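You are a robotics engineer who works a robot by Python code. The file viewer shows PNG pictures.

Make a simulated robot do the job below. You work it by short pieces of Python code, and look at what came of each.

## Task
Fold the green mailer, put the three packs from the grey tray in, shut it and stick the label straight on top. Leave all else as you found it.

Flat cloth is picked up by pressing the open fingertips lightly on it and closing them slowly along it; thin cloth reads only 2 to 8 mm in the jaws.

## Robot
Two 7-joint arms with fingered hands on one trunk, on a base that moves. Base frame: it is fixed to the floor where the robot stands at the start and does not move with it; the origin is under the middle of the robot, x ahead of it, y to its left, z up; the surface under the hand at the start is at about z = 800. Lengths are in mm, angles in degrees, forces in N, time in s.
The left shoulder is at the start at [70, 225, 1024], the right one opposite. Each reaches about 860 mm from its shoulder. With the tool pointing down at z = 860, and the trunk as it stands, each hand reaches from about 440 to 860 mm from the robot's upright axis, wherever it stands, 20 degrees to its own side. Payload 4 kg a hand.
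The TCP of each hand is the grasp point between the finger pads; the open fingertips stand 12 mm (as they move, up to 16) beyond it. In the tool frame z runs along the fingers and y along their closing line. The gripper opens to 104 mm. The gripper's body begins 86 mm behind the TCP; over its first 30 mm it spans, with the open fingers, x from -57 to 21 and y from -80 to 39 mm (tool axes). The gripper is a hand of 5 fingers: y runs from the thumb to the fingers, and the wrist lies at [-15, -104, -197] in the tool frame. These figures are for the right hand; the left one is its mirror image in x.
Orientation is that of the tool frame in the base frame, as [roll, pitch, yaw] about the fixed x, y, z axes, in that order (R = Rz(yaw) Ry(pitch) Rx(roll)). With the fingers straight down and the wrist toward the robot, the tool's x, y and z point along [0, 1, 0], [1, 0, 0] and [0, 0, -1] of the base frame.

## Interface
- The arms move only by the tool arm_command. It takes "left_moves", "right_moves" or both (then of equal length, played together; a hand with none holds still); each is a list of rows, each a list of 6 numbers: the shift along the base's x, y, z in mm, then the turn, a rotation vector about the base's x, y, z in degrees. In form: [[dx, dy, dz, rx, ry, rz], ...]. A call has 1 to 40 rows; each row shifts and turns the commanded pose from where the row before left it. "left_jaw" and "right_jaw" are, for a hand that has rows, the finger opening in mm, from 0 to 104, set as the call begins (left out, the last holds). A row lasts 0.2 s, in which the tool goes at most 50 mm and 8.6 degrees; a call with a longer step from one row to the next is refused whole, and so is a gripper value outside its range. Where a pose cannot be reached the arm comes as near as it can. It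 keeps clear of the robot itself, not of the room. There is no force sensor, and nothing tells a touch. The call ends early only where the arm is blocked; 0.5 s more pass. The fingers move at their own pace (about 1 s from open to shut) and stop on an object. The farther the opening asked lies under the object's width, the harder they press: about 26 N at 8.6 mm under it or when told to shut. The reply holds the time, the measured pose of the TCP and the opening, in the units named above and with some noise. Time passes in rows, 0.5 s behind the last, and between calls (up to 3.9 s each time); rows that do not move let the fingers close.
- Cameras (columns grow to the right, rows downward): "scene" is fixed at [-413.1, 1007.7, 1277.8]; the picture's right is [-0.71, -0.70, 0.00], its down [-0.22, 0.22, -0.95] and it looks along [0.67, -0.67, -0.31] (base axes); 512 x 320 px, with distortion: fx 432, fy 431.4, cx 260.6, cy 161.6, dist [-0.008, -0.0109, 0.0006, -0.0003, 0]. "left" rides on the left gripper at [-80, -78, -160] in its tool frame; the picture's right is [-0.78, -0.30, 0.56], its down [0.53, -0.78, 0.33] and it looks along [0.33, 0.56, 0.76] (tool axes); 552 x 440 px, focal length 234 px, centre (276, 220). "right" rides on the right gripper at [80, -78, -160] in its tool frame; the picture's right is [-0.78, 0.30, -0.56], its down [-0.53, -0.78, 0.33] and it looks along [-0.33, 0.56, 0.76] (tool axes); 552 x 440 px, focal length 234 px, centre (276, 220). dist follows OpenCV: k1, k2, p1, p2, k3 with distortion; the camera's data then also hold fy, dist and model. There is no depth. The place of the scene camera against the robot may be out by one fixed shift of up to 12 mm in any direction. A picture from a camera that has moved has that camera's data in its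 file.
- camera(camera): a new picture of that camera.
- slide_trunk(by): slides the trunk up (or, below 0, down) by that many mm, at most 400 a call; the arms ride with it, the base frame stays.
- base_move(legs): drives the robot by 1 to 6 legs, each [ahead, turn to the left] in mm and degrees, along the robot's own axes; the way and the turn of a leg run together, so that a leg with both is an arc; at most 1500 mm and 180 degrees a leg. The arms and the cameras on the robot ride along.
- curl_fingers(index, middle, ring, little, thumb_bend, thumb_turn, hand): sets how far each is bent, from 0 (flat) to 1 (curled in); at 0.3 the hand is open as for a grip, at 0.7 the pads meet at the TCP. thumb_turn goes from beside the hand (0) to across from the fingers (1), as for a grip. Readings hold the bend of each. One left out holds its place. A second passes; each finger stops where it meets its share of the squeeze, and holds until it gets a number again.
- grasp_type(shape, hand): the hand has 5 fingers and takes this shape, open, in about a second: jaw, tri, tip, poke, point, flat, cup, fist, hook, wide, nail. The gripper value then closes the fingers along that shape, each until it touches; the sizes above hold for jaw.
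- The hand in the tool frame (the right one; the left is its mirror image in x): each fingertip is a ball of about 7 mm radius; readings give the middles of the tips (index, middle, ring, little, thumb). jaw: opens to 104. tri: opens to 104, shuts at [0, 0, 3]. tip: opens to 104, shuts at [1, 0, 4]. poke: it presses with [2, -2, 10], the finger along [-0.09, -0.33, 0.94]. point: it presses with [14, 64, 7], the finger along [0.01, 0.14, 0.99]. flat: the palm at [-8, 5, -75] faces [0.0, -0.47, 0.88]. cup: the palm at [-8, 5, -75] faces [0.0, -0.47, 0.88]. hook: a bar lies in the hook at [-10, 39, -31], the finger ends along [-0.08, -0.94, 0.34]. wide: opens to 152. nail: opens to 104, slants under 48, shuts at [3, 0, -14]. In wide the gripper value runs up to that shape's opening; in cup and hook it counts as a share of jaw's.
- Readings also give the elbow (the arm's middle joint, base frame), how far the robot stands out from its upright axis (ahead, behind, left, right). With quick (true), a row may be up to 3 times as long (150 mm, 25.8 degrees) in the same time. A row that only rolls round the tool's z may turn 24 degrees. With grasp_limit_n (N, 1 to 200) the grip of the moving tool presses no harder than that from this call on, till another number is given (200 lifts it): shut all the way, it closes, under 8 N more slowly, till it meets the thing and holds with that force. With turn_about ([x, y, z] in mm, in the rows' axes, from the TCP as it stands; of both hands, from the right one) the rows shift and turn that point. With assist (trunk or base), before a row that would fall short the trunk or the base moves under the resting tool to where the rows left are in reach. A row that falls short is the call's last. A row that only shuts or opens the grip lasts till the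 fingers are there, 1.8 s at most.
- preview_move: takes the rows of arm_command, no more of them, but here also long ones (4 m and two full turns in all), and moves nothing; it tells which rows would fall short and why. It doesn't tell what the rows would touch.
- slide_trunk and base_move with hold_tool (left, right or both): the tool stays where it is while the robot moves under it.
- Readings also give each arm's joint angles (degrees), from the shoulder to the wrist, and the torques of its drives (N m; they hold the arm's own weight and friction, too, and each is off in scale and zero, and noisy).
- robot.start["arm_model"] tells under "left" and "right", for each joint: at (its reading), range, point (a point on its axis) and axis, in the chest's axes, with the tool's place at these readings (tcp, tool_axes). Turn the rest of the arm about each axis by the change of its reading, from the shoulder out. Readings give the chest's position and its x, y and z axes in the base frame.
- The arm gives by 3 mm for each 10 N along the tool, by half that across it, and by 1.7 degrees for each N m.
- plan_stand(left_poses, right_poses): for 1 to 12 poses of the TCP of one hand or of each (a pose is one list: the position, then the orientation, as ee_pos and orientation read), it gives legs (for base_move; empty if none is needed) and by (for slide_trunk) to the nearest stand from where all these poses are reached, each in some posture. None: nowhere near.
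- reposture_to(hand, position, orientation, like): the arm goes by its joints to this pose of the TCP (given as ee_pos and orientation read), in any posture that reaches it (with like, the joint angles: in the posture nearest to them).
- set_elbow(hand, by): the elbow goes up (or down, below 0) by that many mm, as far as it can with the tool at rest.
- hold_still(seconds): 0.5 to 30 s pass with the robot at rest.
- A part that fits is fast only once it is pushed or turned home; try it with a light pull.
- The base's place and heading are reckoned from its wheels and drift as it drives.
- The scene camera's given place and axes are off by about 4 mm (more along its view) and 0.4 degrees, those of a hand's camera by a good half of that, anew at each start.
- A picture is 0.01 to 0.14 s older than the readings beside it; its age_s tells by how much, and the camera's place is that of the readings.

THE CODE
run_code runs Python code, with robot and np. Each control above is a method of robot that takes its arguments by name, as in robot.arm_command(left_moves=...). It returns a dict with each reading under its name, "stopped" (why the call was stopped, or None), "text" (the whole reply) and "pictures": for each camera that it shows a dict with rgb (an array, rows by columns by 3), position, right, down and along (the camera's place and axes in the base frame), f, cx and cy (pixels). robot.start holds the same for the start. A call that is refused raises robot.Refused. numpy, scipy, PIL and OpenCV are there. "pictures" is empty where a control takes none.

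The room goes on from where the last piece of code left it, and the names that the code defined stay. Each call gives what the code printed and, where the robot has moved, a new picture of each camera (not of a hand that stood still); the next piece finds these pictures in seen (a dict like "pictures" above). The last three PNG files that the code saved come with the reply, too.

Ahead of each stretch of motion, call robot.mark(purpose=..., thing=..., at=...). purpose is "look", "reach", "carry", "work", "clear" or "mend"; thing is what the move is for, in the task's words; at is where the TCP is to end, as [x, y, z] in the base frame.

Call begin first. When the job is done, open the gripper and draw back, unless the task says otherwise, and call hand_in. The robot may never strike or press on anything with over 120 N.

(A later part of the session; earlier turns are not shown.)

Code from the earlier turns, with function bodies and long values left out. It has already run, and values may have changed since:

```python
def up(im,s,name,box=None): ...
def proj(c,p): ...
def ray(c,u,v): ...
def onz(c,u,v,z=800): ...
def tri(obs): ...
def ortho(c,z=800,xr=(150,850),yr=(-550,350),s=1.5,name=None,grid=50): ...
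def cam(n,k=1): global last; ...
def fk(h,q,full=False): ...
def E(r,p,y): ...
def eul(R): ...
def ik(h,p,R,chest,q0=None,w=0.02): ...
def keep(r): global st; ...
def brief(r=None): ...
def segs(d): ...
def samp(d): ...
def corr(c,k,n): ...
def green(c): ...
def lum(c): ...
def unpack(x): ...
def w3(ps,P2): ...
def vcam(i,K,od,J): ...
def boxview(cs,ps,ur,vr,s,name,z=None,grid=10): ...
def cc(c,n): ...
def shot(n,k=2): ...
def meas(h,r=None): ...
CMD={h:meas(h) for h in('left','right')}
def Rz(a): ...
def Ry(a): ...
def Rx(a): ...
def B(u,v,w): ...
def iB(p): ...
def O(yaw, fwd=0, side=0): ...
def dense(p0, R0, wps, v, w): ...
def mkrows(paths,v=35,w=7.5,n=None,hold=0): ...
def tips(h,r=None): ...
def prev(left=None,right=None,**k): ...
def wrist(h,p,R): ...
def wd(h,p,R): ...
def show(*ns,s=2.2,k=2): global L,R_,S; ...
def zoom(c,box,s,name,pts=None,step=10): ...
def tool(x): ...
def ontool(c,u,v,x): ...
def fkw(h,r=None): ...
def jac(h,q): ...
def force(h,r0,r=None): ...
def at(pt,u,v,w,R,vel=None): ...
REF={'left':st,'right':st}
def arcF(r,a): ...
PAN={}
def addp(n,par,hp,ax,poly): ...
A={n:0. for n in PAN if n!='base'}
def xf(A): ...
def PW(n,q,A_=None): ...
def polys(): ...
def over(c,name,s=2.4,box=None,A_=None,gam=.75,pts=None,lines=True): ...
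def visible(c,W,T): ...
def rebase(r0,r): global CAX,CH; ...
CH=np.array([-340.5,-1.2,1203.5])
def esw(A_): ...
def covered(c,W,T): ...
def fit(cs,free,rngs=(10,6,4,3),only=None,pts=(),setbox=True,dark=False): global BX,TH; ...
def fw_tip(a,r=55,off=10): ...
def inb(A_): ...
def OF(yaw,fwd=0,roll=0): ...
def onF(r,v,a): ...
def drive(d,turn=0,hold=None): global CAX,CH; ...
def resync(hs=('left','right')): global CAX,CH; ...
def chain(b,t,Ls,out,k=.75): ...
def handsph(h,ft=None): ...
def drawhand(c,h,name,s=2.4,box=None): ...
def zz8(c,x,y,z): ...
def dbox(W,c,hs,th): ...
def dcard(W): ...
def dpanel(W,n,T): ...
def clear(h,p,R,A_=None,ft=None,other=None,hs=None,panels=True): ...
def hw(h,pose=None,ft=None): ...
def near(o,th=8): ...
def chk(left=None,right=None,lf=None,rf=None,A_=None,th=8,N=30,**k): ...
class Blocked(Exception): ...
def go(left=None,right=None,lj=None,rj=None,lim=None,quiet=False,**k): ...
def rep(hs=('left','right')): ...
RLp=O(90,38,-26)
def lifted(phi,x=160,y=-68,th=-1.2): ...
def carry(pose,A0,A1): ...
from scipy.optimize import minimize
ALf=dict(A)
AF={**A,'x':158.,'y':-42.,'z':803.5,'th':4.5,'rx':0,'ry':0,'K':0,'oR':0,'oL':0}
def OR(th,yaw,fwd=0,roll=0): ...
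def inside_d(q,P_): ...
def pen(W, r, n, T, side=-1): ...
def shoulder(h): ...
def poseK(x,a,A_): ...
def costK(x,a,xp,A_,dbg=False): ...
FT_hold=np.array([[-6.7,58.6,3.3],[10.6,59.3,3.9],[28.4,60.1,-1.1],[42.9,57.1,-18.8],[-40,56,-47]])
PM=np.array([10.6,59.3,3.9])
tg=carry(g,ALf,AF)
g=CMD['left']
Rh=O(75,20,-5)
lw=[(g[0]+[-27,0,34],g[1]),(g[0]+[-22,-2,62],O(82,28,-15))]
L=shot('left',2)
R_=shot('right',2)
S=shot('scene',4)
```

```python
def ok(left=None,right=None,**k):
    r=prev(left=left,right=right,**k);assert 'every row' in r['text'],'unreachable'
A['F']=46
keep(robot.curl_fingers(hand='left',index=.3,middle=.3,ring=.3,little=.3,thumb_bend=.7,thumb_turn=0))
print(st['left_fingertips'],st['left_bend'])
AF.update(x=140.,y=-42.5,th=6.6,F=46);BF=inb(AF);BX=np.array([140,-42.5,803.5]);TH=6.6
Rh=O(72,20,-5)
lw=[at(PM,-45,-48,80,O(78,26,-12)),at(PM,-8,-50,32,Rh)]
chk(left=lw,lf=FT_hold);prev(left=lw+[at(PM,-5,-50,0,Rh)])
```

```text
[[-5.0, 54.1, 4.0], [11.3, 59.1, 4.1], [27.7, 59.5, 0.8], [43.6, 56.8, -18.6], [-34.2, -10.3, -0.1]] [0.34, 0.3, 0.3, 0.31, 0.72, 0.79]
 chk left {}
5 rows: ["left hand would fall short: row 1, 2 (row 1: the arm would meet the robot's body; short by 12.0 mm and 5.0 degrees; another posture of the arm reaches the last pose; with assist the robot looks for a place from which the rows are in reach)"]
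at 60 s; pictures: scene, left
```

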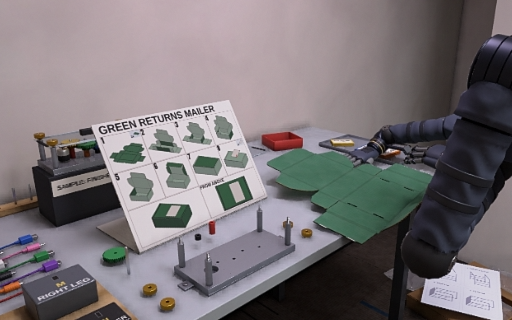

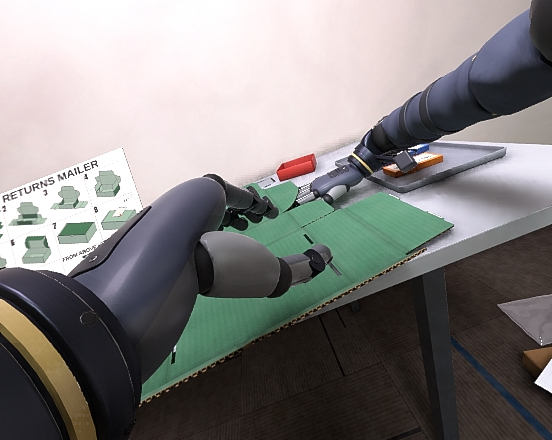

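```python
print(iB(tips('left')).round(),st['left_elbow'])
for sd in (-5,-12):
    Rh=O(70,20,sd)
    lw=[at(PM,-50,-45,88,O(80,30,-20)),at(PM,-20,-48,60,O(74,24,-14)),at(PM,-10,-50,45,Rh)]
    chk(left=lw);prev(left=lw+[at(PM,-5,-50,0,Rh)])
```

```text
[[ -65.  -54.  119.]
 [ -55.  -41.  116.]
 [ -51.  -25.  114.]
 [ -57.   -2.  122.]
 [-130.  -71.   95.]] [-137.9, 293.9, 885.1]
 chk left {'F': (2.2, 'th3', 1.0)}
5 rows: ['every row is in reach']
 chk left {'F': (5.4, 'th3', 1.0)}
4 rows: ['every row is in reach']
at 60 s; pictures: scene
```

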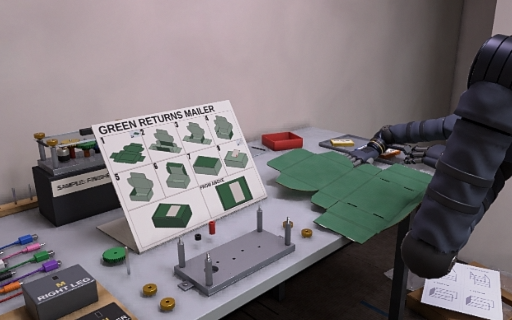

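```python
Rh=O(70,20,-8)
lw=[at(PM,-50,-45,90,O(80,30,-20)),at(PM,-20,-48,68,O(74,24,-14)),at(PM,-10,-50,56,Rh)]
ok(left=lw,v=14,w=4);go(left=lw,v=14,w=4)
print(st['left_fingertips'],st['left_bend'])
chk(left=[at(PM,-5,-50,7,Rh)],A_={**AF,'K':16})
```

```text
6 rows: ['every row is in reach']
l t 61.3 tcp [-66.8 -40.9  39.9] err [ 0.8 -1.1 -0.8] fk [ 0.3 -0.6 -1.1] [0.1 0.4 0.2] gap 87.2 idx [-16.1 -65.8  57.8] mid [ -9.1 -50.4  54.4] th [-103.8 -108.2   87.4] q [19, 14, -79, 123, -28, -83, 69] 
[[-5.9, 58.9, 2.8], [11.3, 59.1, 4.1], [28.2, 60.3, 0.3], [43.9, 55.9, -19.1], [-81.9, 4.7, -37.8]] [0.3, 0.3, 0.3, 0.3, 0.74, 0.23]
 chk left {'table': (1.9, 'mid3', 1.0), 'base': (-0.6, 'mid3', 1.0), 'F': (-4.5, 'th2', 1.0), 'eFR': (-0.4, 'th3', 1.0)}
at 61 s; pictures: scene, left
```

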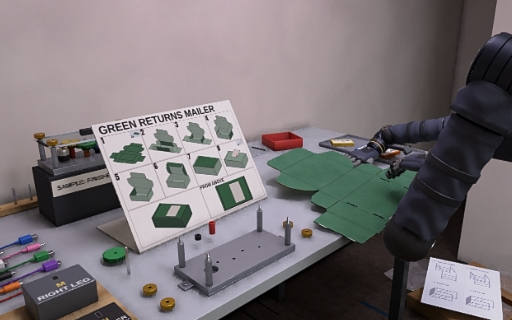

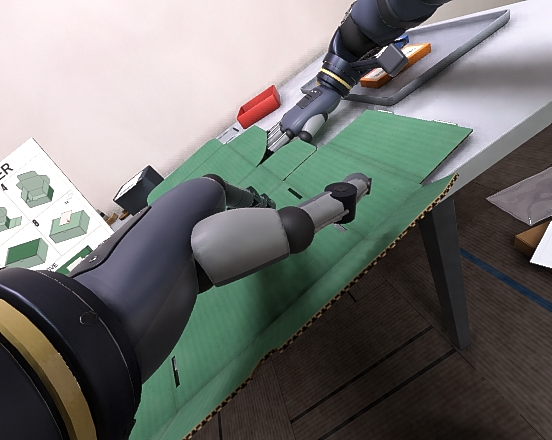

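```python
REF['left']=st
lw=[at(PM,-5,-50,24,Rh,10),at(PM,-5,-50,-4,Rh,6)]
ok(left=lw);go(left=lw,hold=1)
print(st['left_fingertips'],st['left_bend'])
L=shot('left',2);R_=shot('right',2);S=shot('scene',3)
A.update(AF);A['K']=14
fit([L,R_,S],'x y th K lid',rngs=(12,8,6,4,3),dark=True);fit([L,R_,S],'F flR eKR ry z',rngs=(8,6,4,3),dark=True)
over(L,'l.png',2.2);over(R_,'r.png',2.2);over(S,'s.png',6,(240,100,450,260));rep(['right'])
```

```text
8 rows: ['every row is in reach']
l t 63.6 tcp [-60.8 -39.5 -10.6] err [1.6 0.4 8.7] fk [1.8 0.6 6.2] [-0.4 -1.9  0.1] gap 106.5 idx [-10.9 -64.2   9.6] mid [ -1.7 -50.7   7. ] th [-111.7 -113.7   56.2] q [17, 16, -81, 114, -34, -74, 76] ('F', array([ -0.9,  -1.2, -14.8]))
[[-5.9, 58.9, 2.8], [10.3, 61.7, 4.5], [28.2, 60.3, 0.3], [43.8, 57.7, -19.4], [-96.0, 4.0, -57.6]] [0.3, 0.29, 0.3, 0.29, 0.34, 0.13]
fit {'x': (141.3, 0.2), 'y': (-43.0, 0.3), 'th': (6.9, 0.1), 'K': (19.7, 0.3), 'lid': (-4.0, 0.4)} [190, 123, 190] med 0.93
fit {'F': (66.8, 0.8), 'flR': (10.8, 0.3), 'eKR': (10.8, 0.3), 'ry': (-0.2, 0.0), 'z': (802.2, 0.1)} [232, 142, 224] med 0.63
r t 63.6 tcp [ 172.  -179.8  -48.9] err [-0.1  1.1 -1.7] fk [ 0.   1.9 -3.4] [-0.3  0.1 -0.1] gap 0.0 idx [175.  -99.4  10. ] mid [200.1 -93.8  11.4] th [ 132.2 -135.4   10.8] q [44, 26, -38, 38, -71, 72, 74]
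at 64 s; pictures: scene, right, left, l.png, r.png, s.png
```

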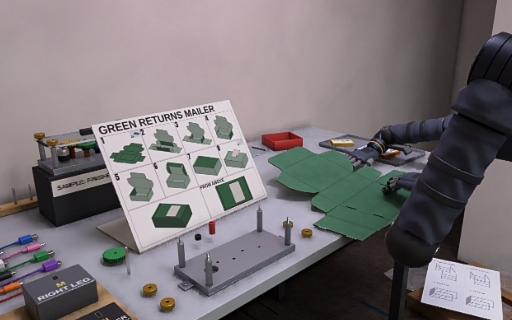

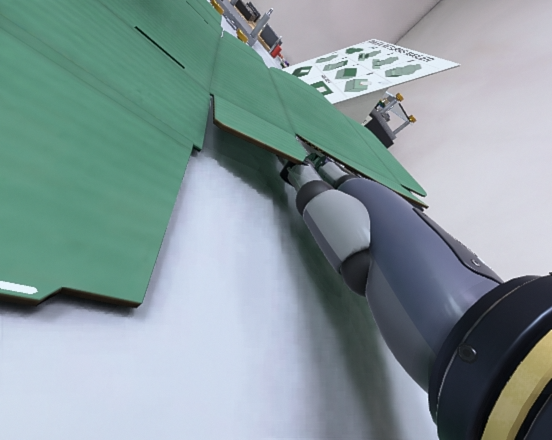

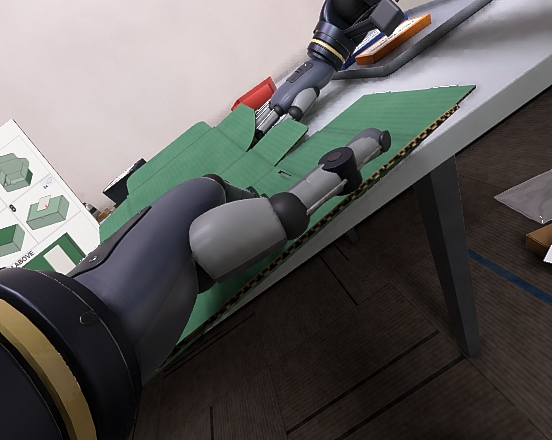

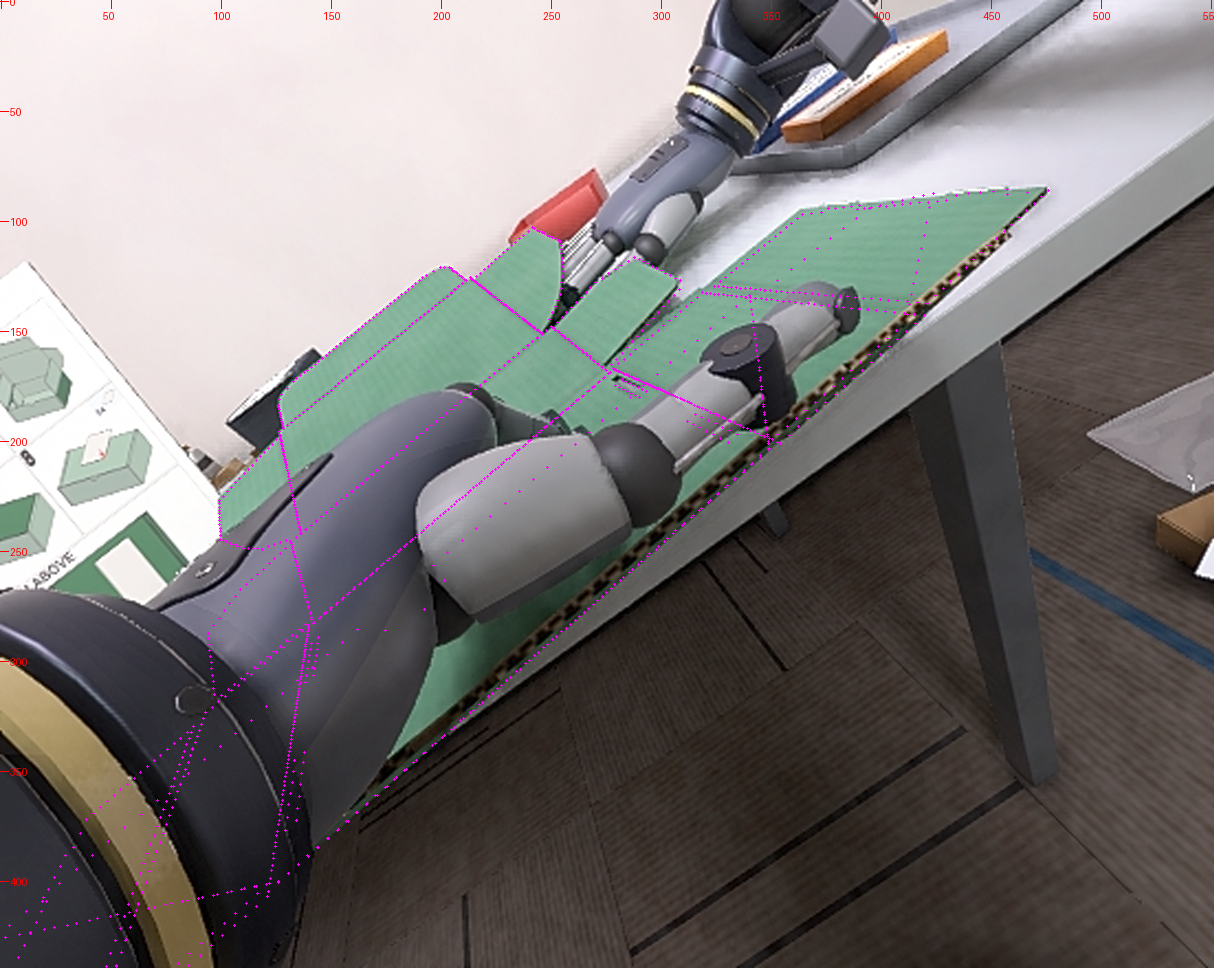

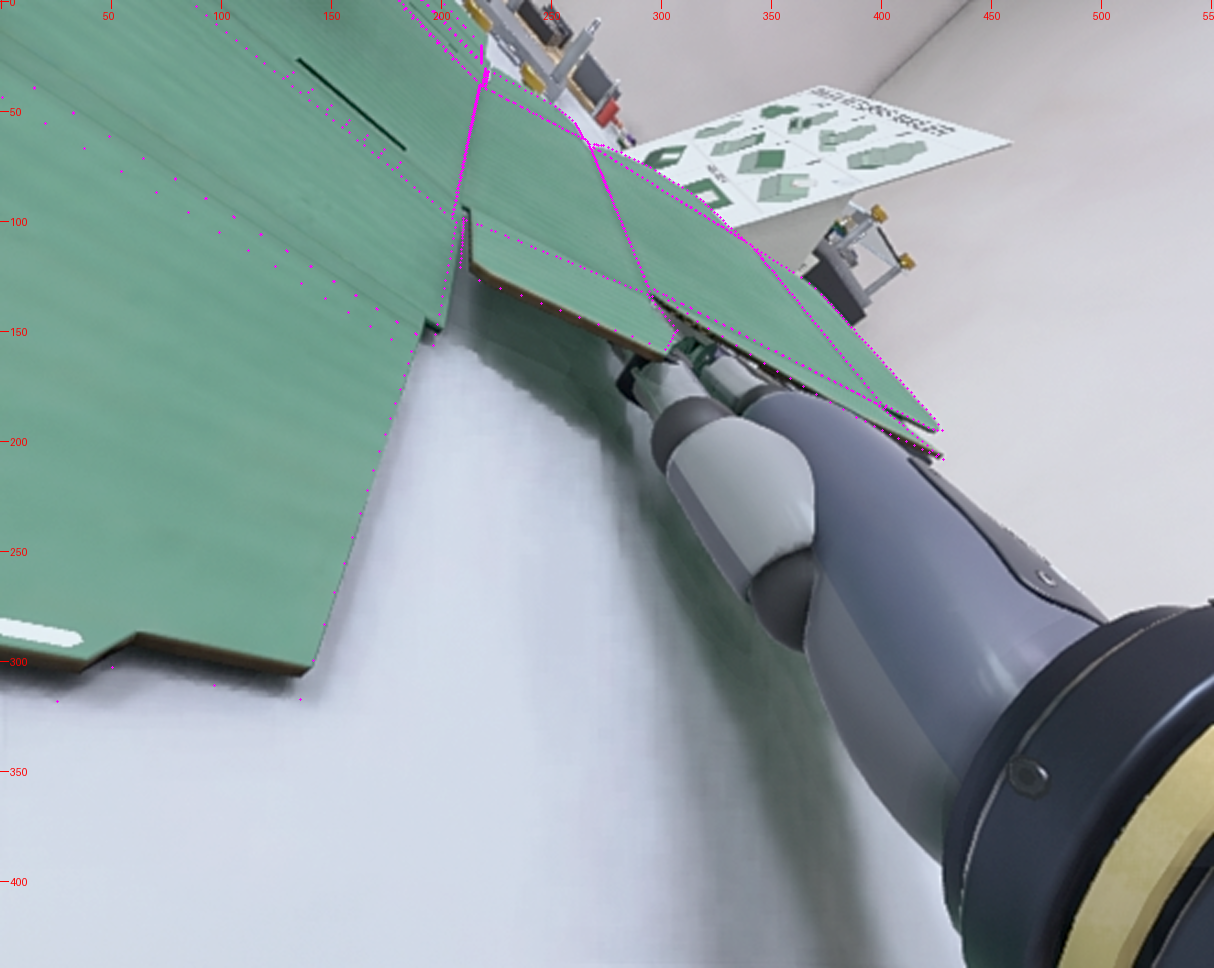

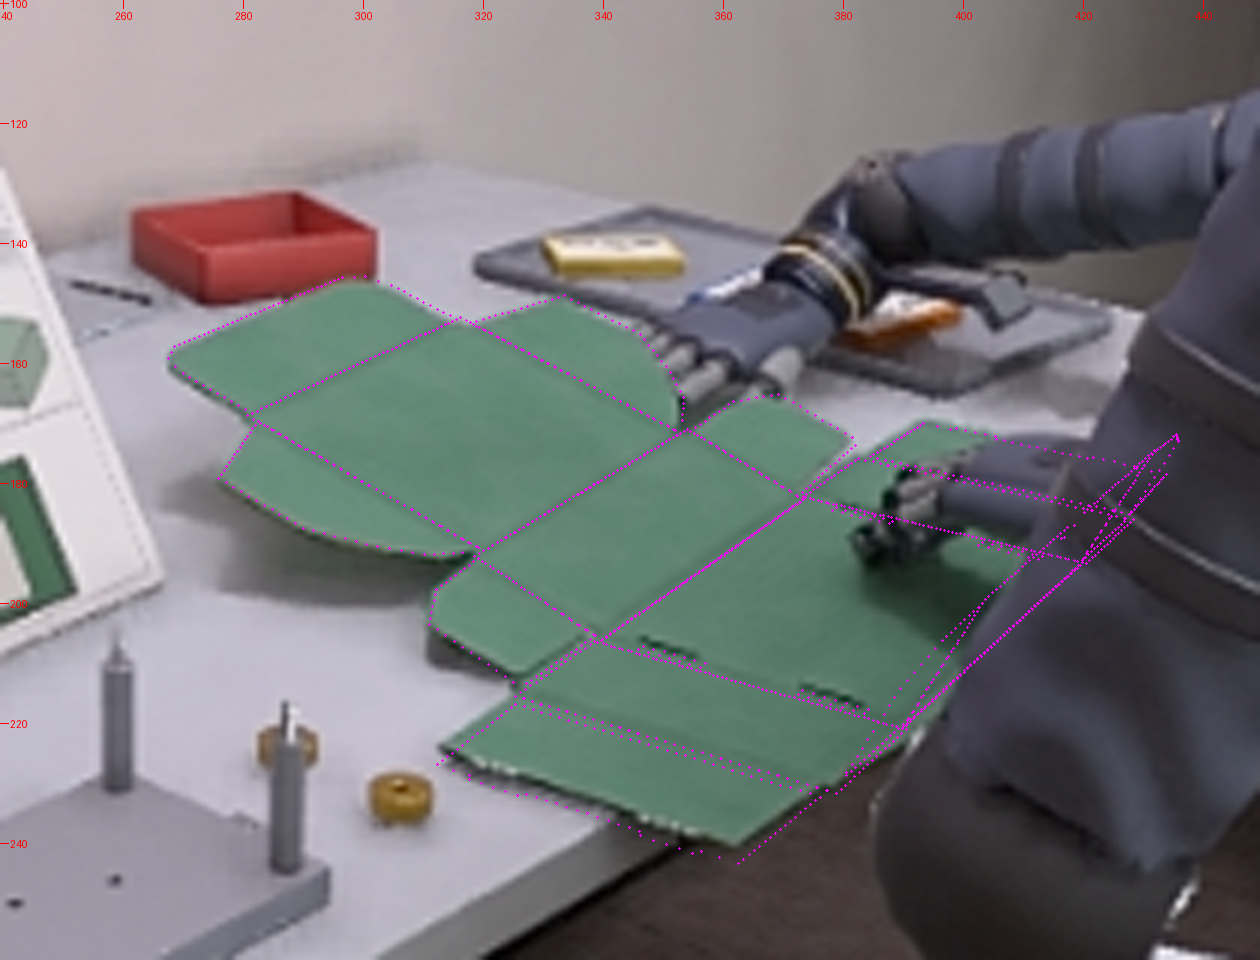

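```python
AF.update(x=141.,y=-43.,th=6.9,F=44);A.update(AF);BX=np.array([141,-43,803.5]);TH=6.9
xp=np.array([166,24,-6,100,-94.]);KP={};q=st['right_joint angles'];rw=[]
for a in (20,30,42,55,70,85,100,115,130,146):
    s=minimize(costK,xp,args=(a,xp,AF),method='Powell',options=dict(xtol=.1,ftol=1e-3));xp=s.x;KP[a]=xp
    p,R,_=poseK(xp,a,AF);q,e,el=ik('right',p,R,CH,q);rw.append((p,R))
    c=clear('right',p,R,{**AF,'K':a},other=hw('left'))
    print(a,xp.round(),{k:float(v) for k,v in costK(xp,a,xp,AF,True)[0].items()},c['hand'],c['oR'],q.round(),round(e,1))
prev(right=rw,v=12,w=4)
```

```text
20 [167.  24.  -7. 100. -94.] {'K': 0.0, 'lid': 5.0, 'eKR': 13.3, 'flR': 18.7, 'table': 18.8, 'tray': 26.6, 'packs': 21.9} (142.1, 'th3') (49.2, 'th2') [ 45.  26. -39.  39. -71.  75.  73.] 0.0
30 [170.  25.  -6.  98. -94.] {'K': 0.0, 'lid': 4.8, 'eKR': 9.7, 'flR': 17.6, 'table': 34.1, 'tray': 38.9, 'packs': 34.9} (139.9, 'th3') (53.8, 'th2') [ 47.  26. -39.  39. -71.  79.  73.] 0.0
42 [173.  27.  -3.  97. -93.] {'K': 0.0, 'lid': 4.6, 'eKR': 5.1, 'flR': 15.9, 'table': 45.8, 'tray': 44.6, 'packs': 39.7} (136.4, 'th3') (59.2, 'th2') [ 47.  26. -39.  39. -69.  83.  74.] 0.0
55 [176.  31.   6.  93. -91.] {'K': 0.0, 'lid': 3.3, 'eKR': 1.5, 'flR': 10.4, 'table': 49.6, 'tray': 41.8, 'packs': 36.1} (128.2, 'th3') (62.8, 'th1') [ 47.  27. -39.  39. -66.  88.  81.] 0.0
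70 [180.  34.   5.  90. -92.] {'K': 0.0, 'lid': 1.0, 'eKR': 0.0, 'flR': 3.9, 'table': 51.4, 'tray': 41.1, 'packs': 34.4} (121.9, 'th3') (62.5, 'th1') [ 46.  27. -39.  39. -65.  93.  79.] 0.0
85 [181.  34.   3.  88. -92.] {'K': 0.0, 'lid': 0.0, 'eKR': 0.0, 'flR': 0.5, 'table': 57.2, 'tray': 46.0, 'packs': 41.2} (107.6, 'idx3') (64.7, 'th1') [ 41.  31. -37.  49. -64.  91.  81.] 0.0
100 [181.  34.   2.  79. -92.] {'K': 0.0, 'lid': 0.0, 'eKR': 0.0, 'flR': 0.0, 'table': 49.8, 'tray': 38.4, 'packs': 41.1} (87.5, 'idx3') (57.1, 'th1') [ 37.  33. -36.  55. -63.  89.  81.] 0.0
115 [181.  34.   2.  73. -92.] {'K': 0.0, 'lid': 0.0, 'eKR': 0.0, 'flR': 0.0, 'table': 41.3, 'tray': 29.7, 'packs': 44.0} (70.6, 'idx3') (48.6, 'th1') [ 33.  35. -36.  59. -62.  87.  80.] 0.0
130 [182.  34.   1.  70. -92.] {'K': 0.0, 'lid': 0.0, 'eKR': 0.0, 'flR': 0.5, 'table': 29.6, 'tray': 18.0, 'packs': 44.6} (55.9, 'idx3') (37.2, 'th1') [ 31.  36. -35.  60. -62.  87.  78.] 0.0
146 [184.  34.  -0.  68. -92.] {'K': 0.0, 'lid': 0.0, 'eKR': 0.0, 'flR': 1.1, 'table': 17.4, 'tray': 8.0, 'packs': 40.9} (42.9, 'idx3') (24.5, 'th1') [ 31.  35. -36.  59. -63.  89.  75.] 0.0
16 rows: ['every row is in reach']
at 64 s; pictures: scene
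```

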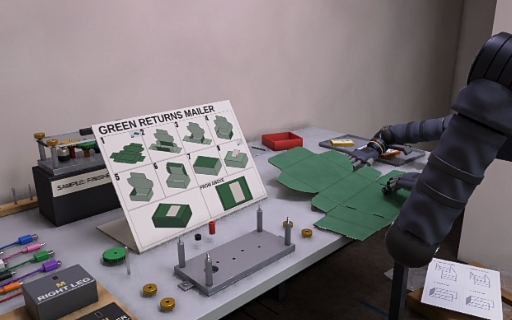

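```python
robot.mark(purpose='work',thing='green mailer back wall',at=rw[-1][0].tolist())
REF['right']=st
go(right=rw[:6],v=12,w=4)
L=shot('left',2);R_=shot('right',2);S=shot('scene',3)
A.update(K=75,lid=8,flR=0,eKR=0)
fit([L,R_,S],'x y th K lid',rngs=(20,12,8,6,4,3),dark=True,only=[n for n in PAN if 'F' not in n])
over(L,'l.png',2.2);over(R_,'r.png',2.2);over(S,'s.png',6,(240,70,450,260));rep(['left']);print(st['right_fingertips'])
```

```text
r t 66.1 tcp [  96.5 -157.3   11.1] err [0.3 0.5 0.6] fk [-0.1  0.5 -1.3] [-0.3  0.4 -0.3] gap 0.0 idx [ 89.5 -90.3  85.7] mid [112.  -78.8  84.7] th [  61.4 -136.9   83.5] q [42, 30, -38, 48, -63, 90, 81] ('F', array([-3.1, -0.6, -3. ]))
fit {'x': (137.2, 0.2), 'y': (-42.4, 0.1), 'th': (6.8, 0.1), 'K': (83.1, 0.3), 'lid': (0.6, 0.4)} [128, 150, 204] med 0.53
l t 66.1 tcp [-58.3 -39.4 -11.8] err [1.5 0.6 7.5] fk [1.8 1.2 4.5] [-0.4 -1.8 -0. ] gap 106.2 idx [ -8.5 -64.4   8.3] mid [ -1.5 -50.9   6. ] th [-104.9 -114.1   62.8] q [17, 17, -81, 114, -34, -74, 76] ('F', array([ -1.8,  -0.4, -13. ]))
[[11.8, 96.8, -24.4], [-10.7, 106.6, -18.4], [-32.1, 97.1, -22.8], [-55.0, 74.6, -36.8], [39.8, 55.8, -46.8]]
at 66 s; pictures: scene, right, l.png, r.png, s.png
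```

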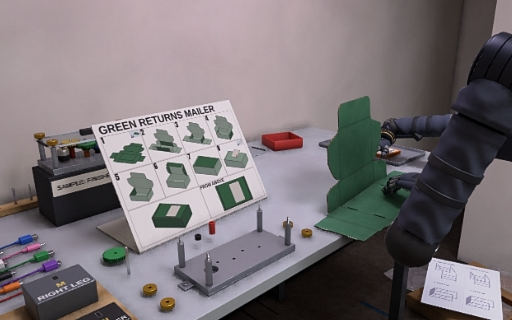

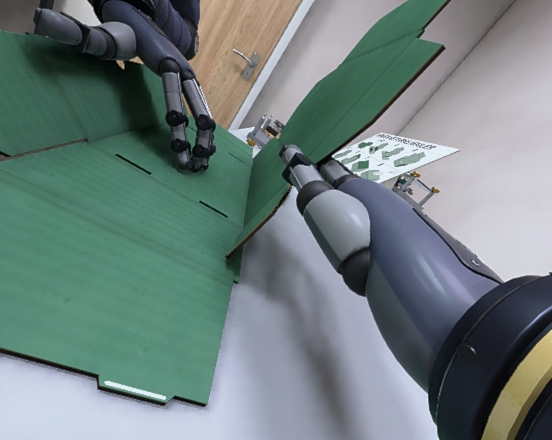

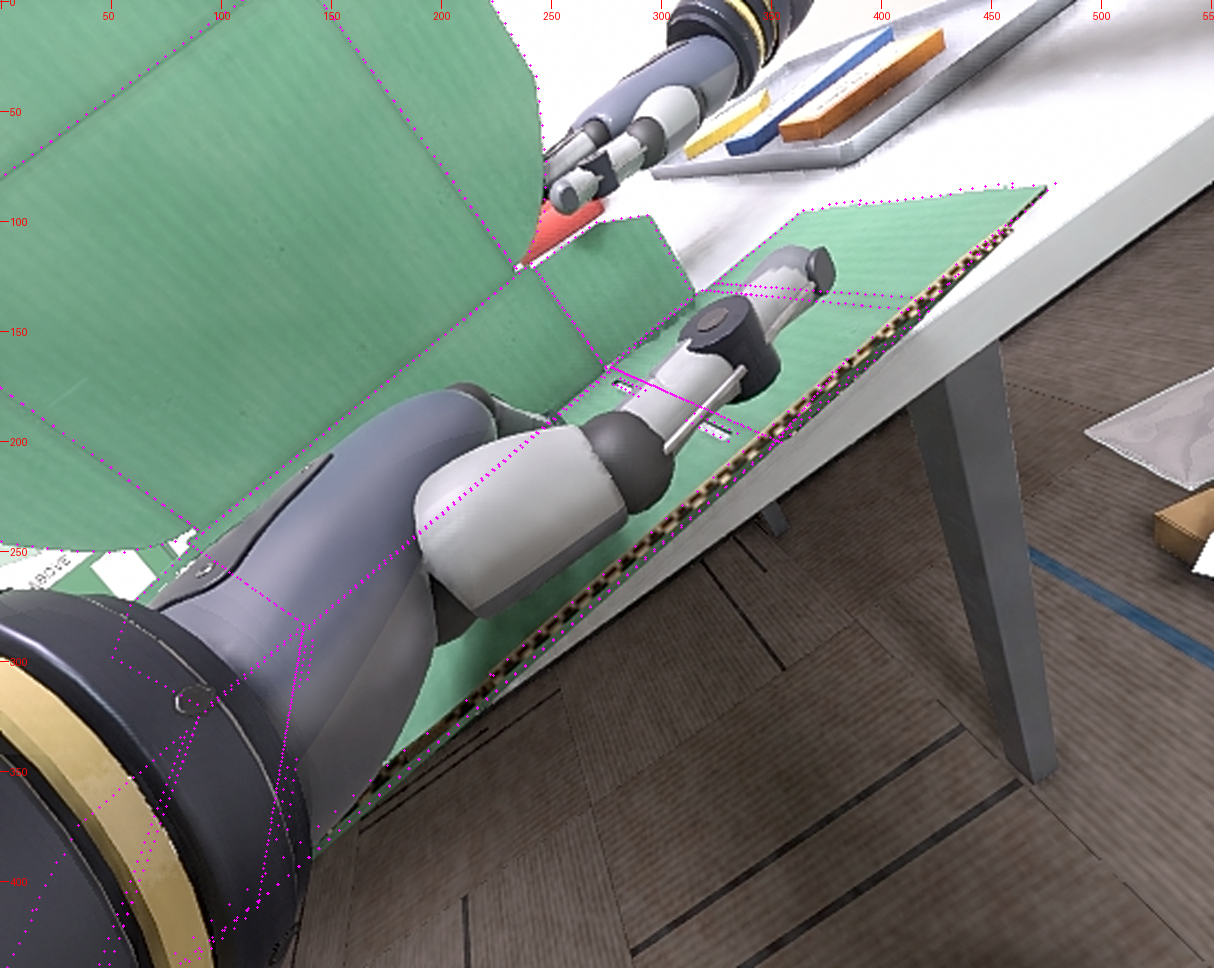

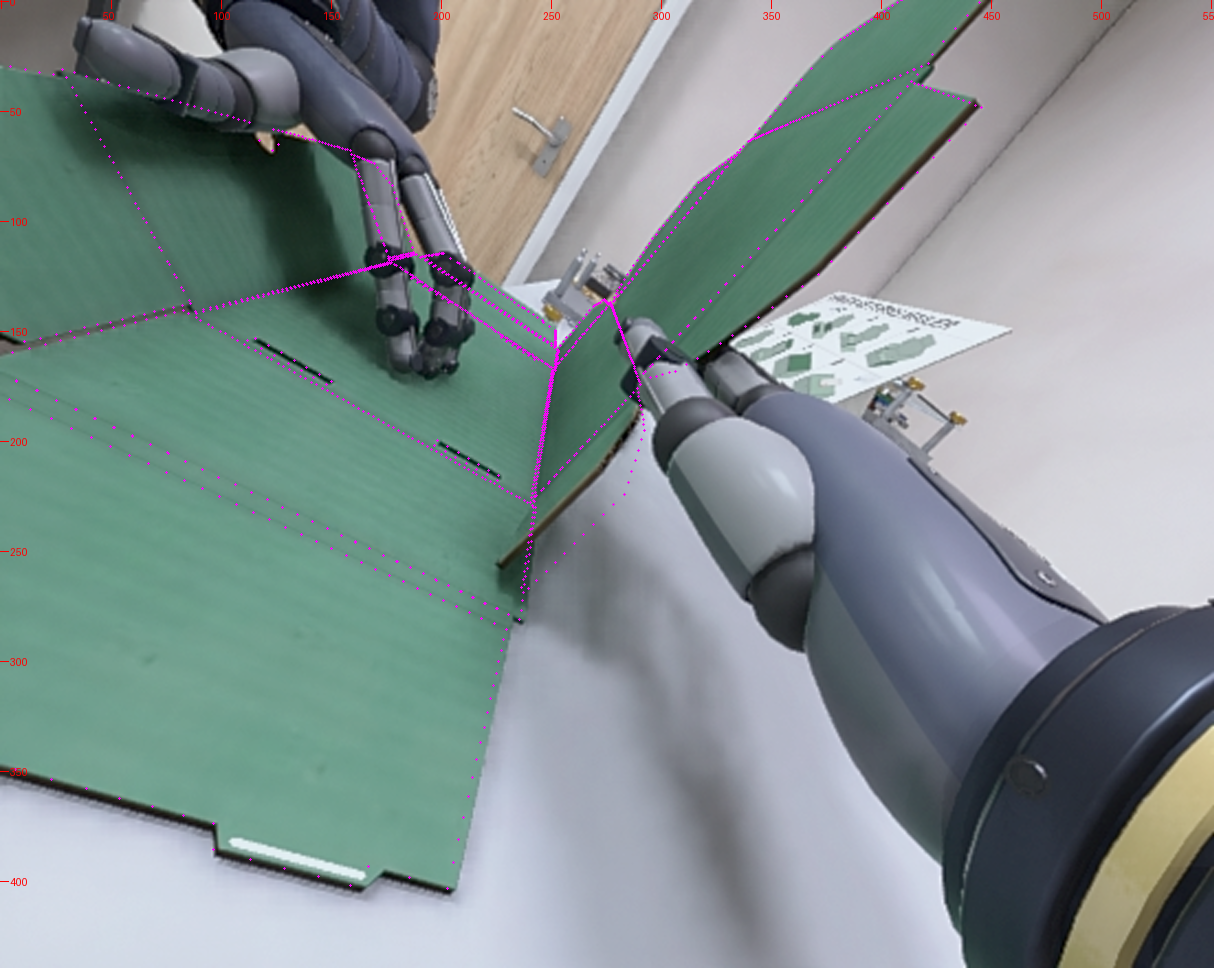

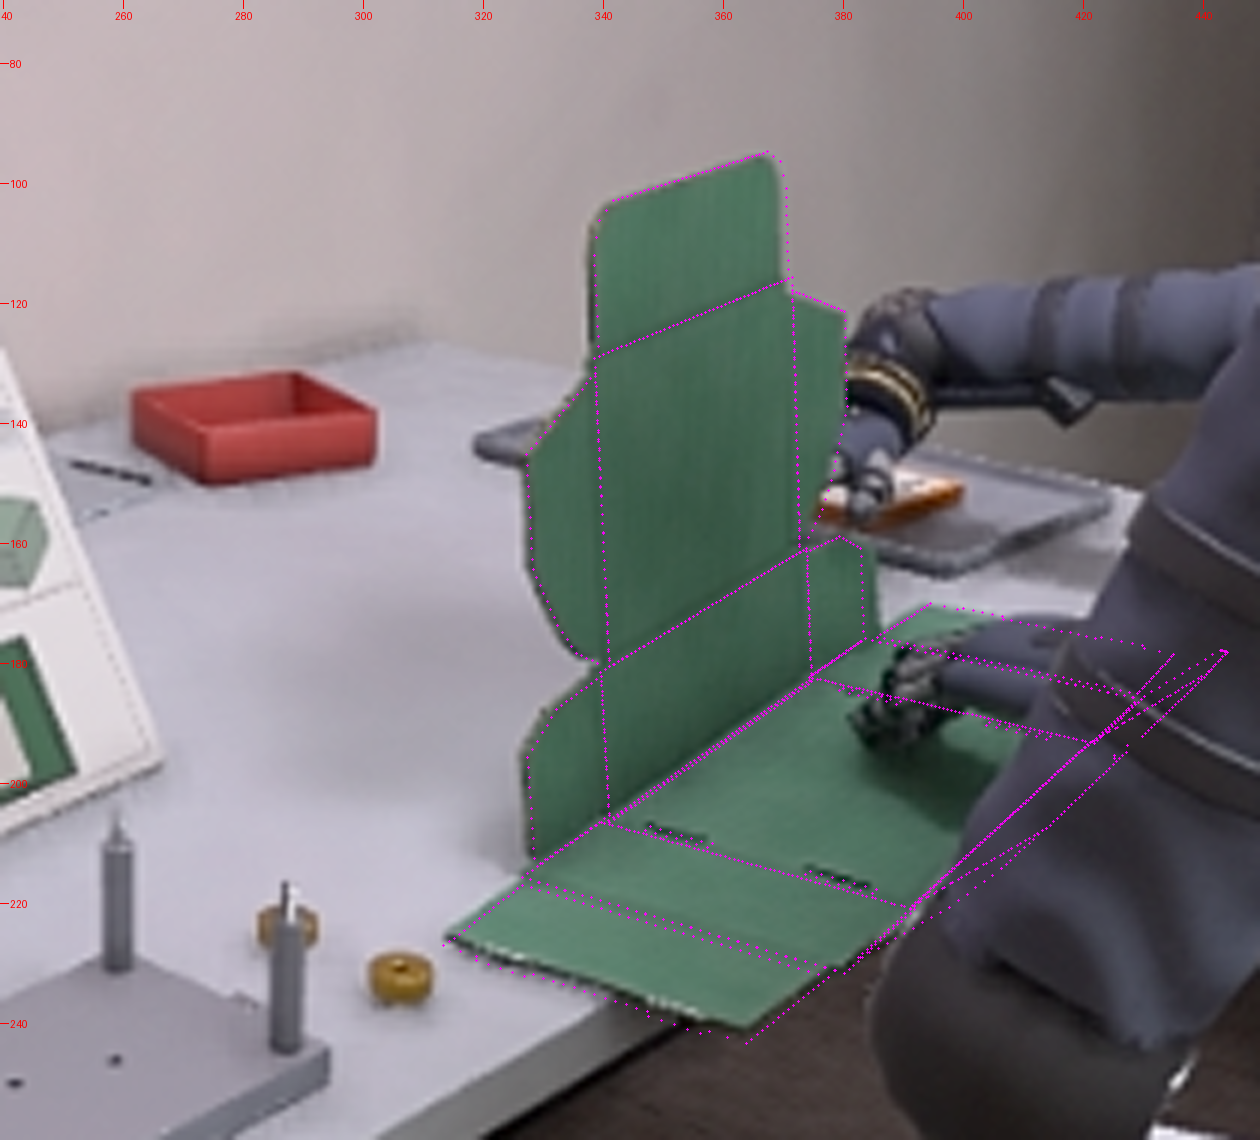

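```python
AF.update(x=138.,y=-42.7,th=6.8)
rw2=[poseK(KP[a],a+d,AF)[:2] for a,d in((100,0),(115,0),(130,1),(146,2))]
ok(right=rw2,v=12,w=4);go(right=rw2,v=12,w=4)
L=shot('left',2);R_=shot('right',2);S=shot('scene',3)
A.update(K=143,lid=0,flR=0,eKR=0)
fit([L,R_,S],'x y th K lid',rngs=(20,12,8,6,4,3),dark=True,only=[n for n in PAN if 'F' not in n])
over(L,'l.png',2.2);over(R_,'r.png',2.2);over(S,'s.png',6,(240,70,450,260));rep(['left']);print(st['right_fingertips'])
```

```text
7 rows: ['every row is in reach']
r t 68.0 tcp [  35.3 -156.7  -26.5] err [-0.4  0.8  4.5] fk [1.  0.3 2.9] [ 0.6  0.6 -0.5] gap 0.0 idx [ 21.2 -91.8  51.8] mid [ 41.8 -78.7  49. ] th [  -5.8 -138.7   44.7] q [30, 35, -35, 60, -63, 89, 75] ('F', array([ -5.2,  -2.9, -11.1]))
fit {'x': (138.2, 0.3), 'y': (-40.1, 0.1), 'th': (5.9, 0.1), 'K': (139.0, 0.2), 'lid': (0.5, 0.4)} [87, 123, 165] med 0.86
l t 68.0 tcp [-59.2 -41.4 -10.6] err [1.  1.7 8.7] fk [0.9 0.6 6.9] [-0.5 -2.   0. ] gap 107.1 idx [ -9.  -65.6   9.7] mid [ -1.5 -51.3   5.1] th [-105.8 -116.9   64.1] q [17, 16, -81, 115, -34, -74, 76] ('F', array([  1.3,  -2. , -15.2]))
[[10.7, 98.4, -27.3], [-10.7, 106.6, -18.4], [-32.1, 97.1, -22.8], [-55.0, 74.6, -36.8], [40.4, 57.0, -47.0]]
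at 68 s; pictures: scene, right, l.png, r.png, s.png
```

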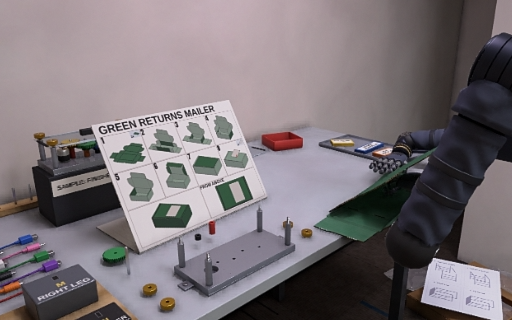

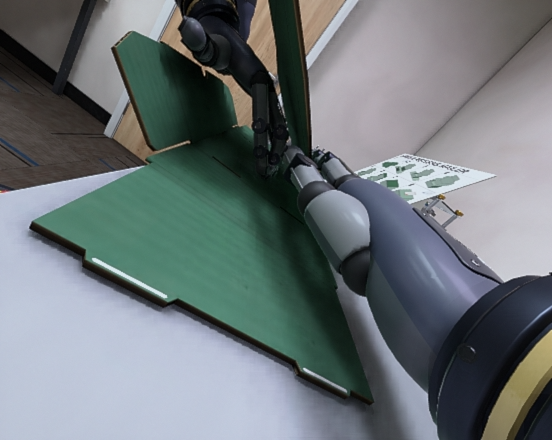

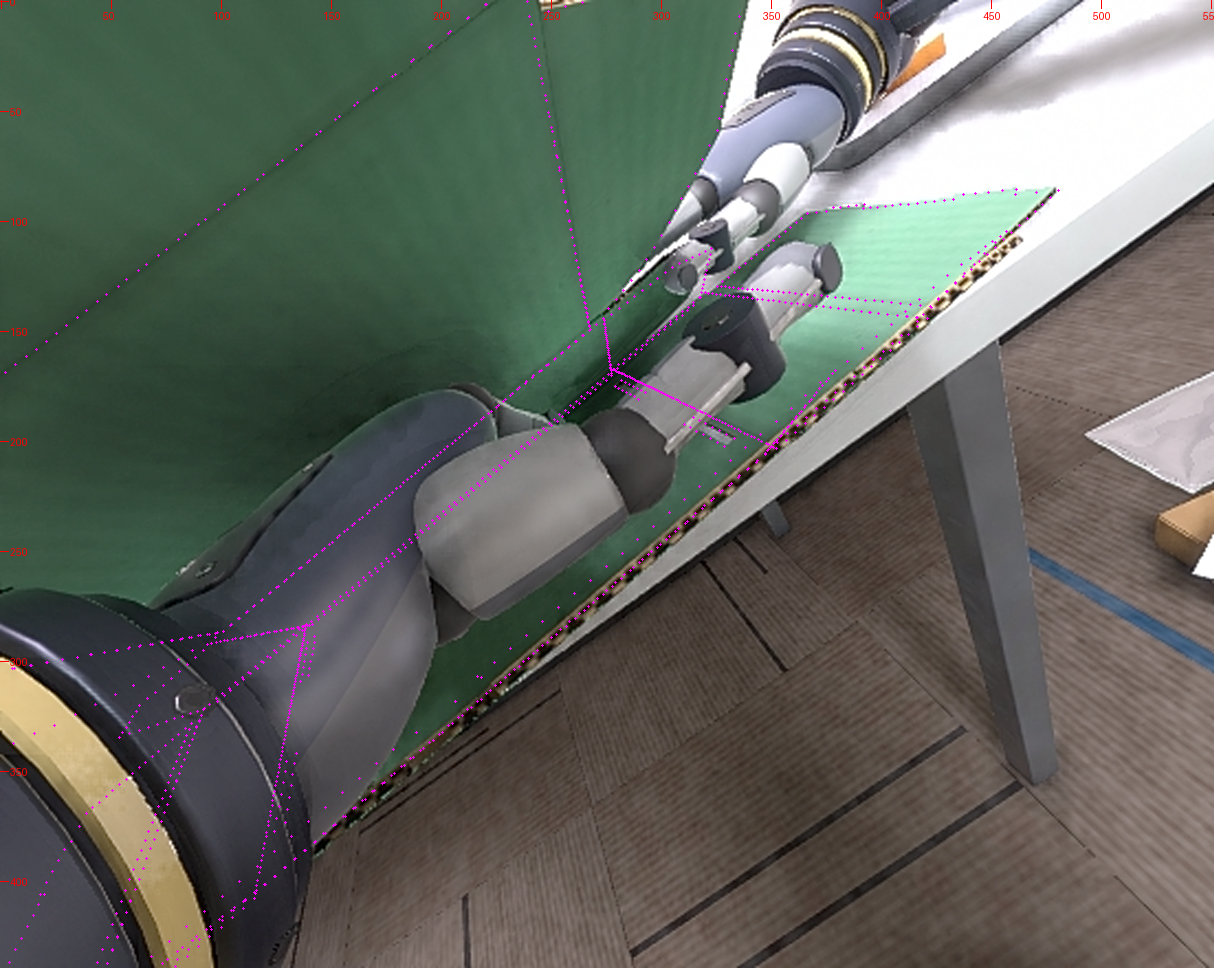

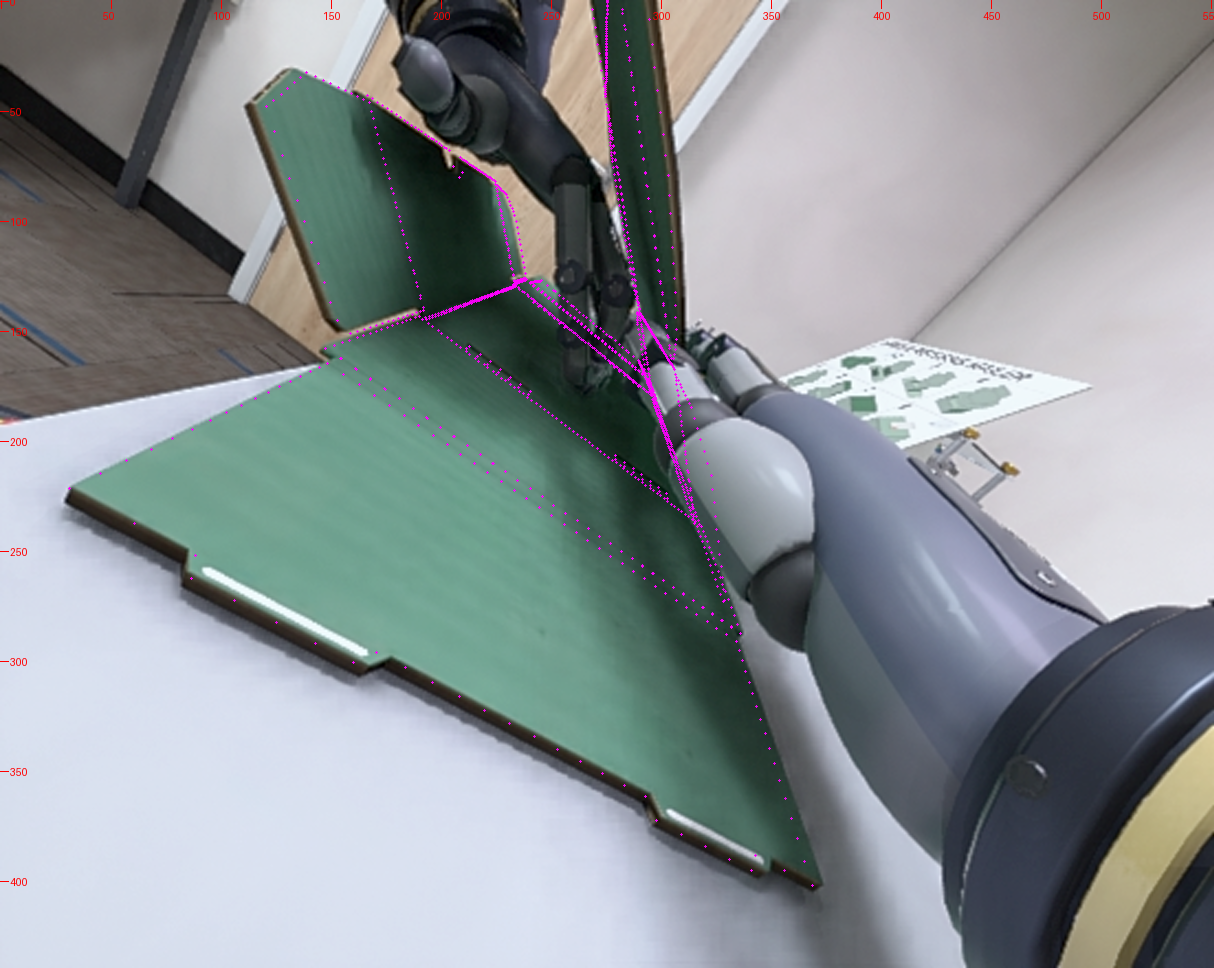

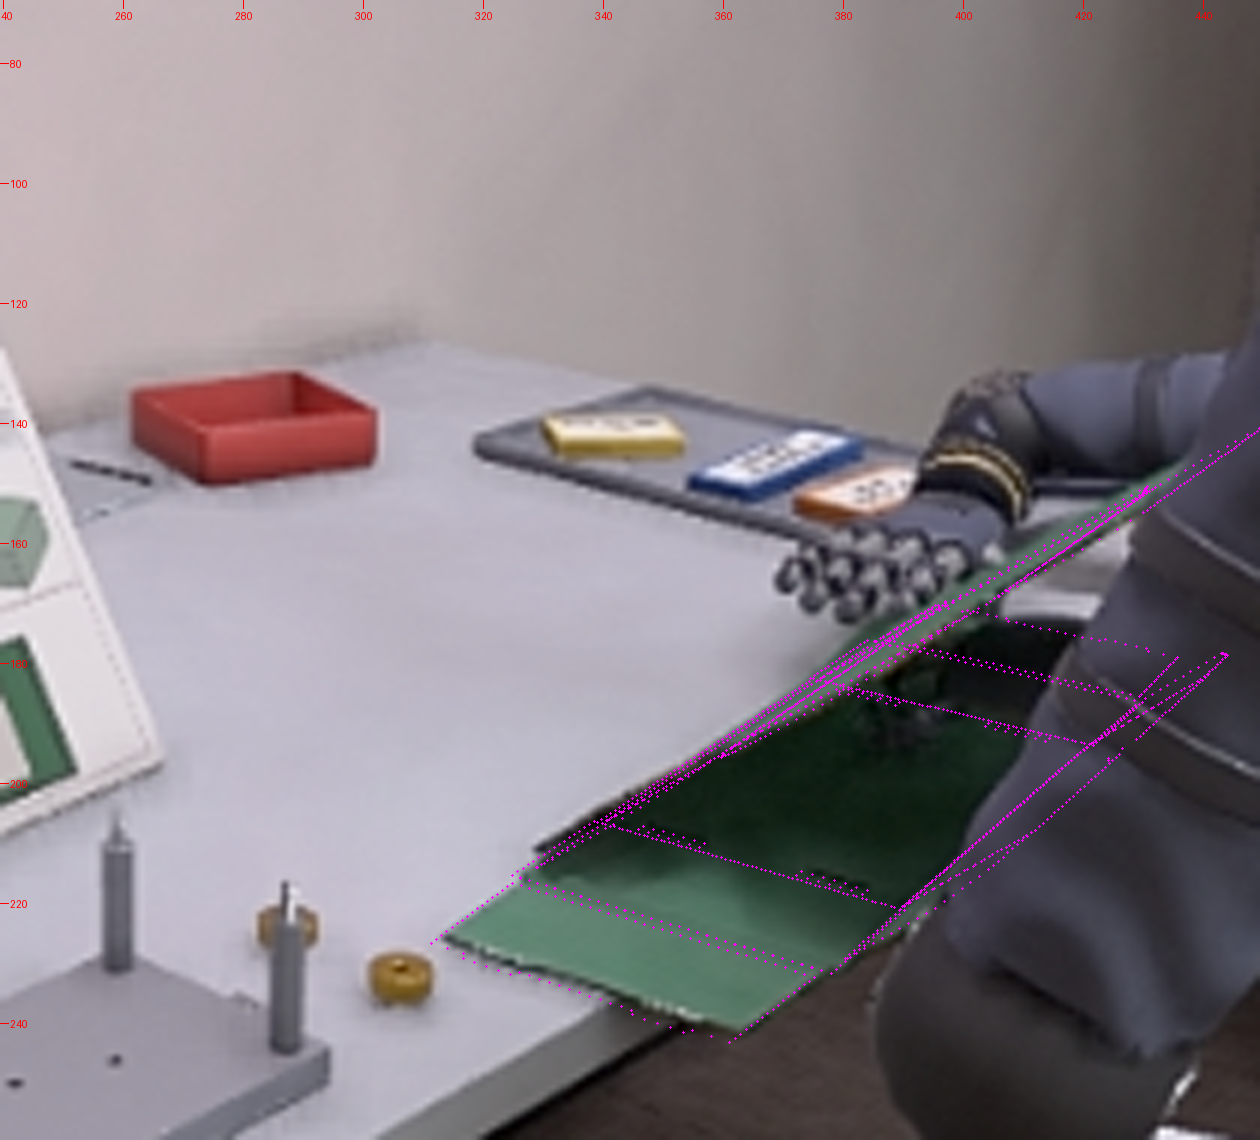

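```python
rw3=[poseK(KP[a],a,AF)[:2] for a in (130,115,100,85,70)]
robot.mark(purpose='clear',thing='green mailer back wall',at=rw3[-1][0].tolist())
ok(right=rw3,v=16,w=4);go(right=rw3,v=16,w=4,hold=1)
L=shot('left',2);R_=shot('right',2);S=shot('scene',3)
A.update(K=80,lid=0,flR=0,eKR=0)
fit([L,R_,S],'x y th K lid flR eKR',rngs=(20,12,8,6,4,3),dark=True,only=[n for n in PAN if 'F' not in n])
over(L,'l.png',2.2);over(R_,'r.png',2.2);rep(['left']);print(st['right_fingertips'])
```

```text
6 rows: ['every row is in reach']
r t 70.6 tcp [ 119.  -158.4    6.1] err [1.6 0.6 1.2] fk [ 1.1  0.8 -0.6] [ 0.   0.  -0.1] gap 0.0 idx [113.8 -92.4  80.4] mid [135.9 -80.1  79.6] th [  84.8 -137.4   80.1] q [46, 26, -38, 39, -65, 92, 79] ('F', array([-0.8, -0.3, -4. ]))
fit {'x': (137.1, 0.2), 'y': (-40.7, 0.1), 'th': (6.5, 0.0), 'K': (69.8, 0.3), 'lid': (0.6, 0.4), 'flR': (0.4, 0.3), 'eKR': (2.4, 0.3)} [134, 191, 206] med 0.46
l t 70.6 tcp [-59.1 -41.1 -12.8] err [0.5 0.9 6.5] fk [1.  0.9 5.8] [-0.3 -1.7  0.1] gap 106.1 idx [ -9.  -65.8   7.2] mid [ -0.6 -52.6   5.3] th [-105.7 -116.1   60.2] q [17, 16, -81, 114, -34, -74, 76] ('F', array([  0.8,  -2. , -12.3]))
[[11.4, 95.8, -24.3], [-10.7, 106.6, -18.4], [-32.1, 97.1, -22.8], [-55.0, 74.6, -36.8], [40.4, 57.0, -47.0]]
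at 71 s; pictures: scene, right, l.png, r.png
```

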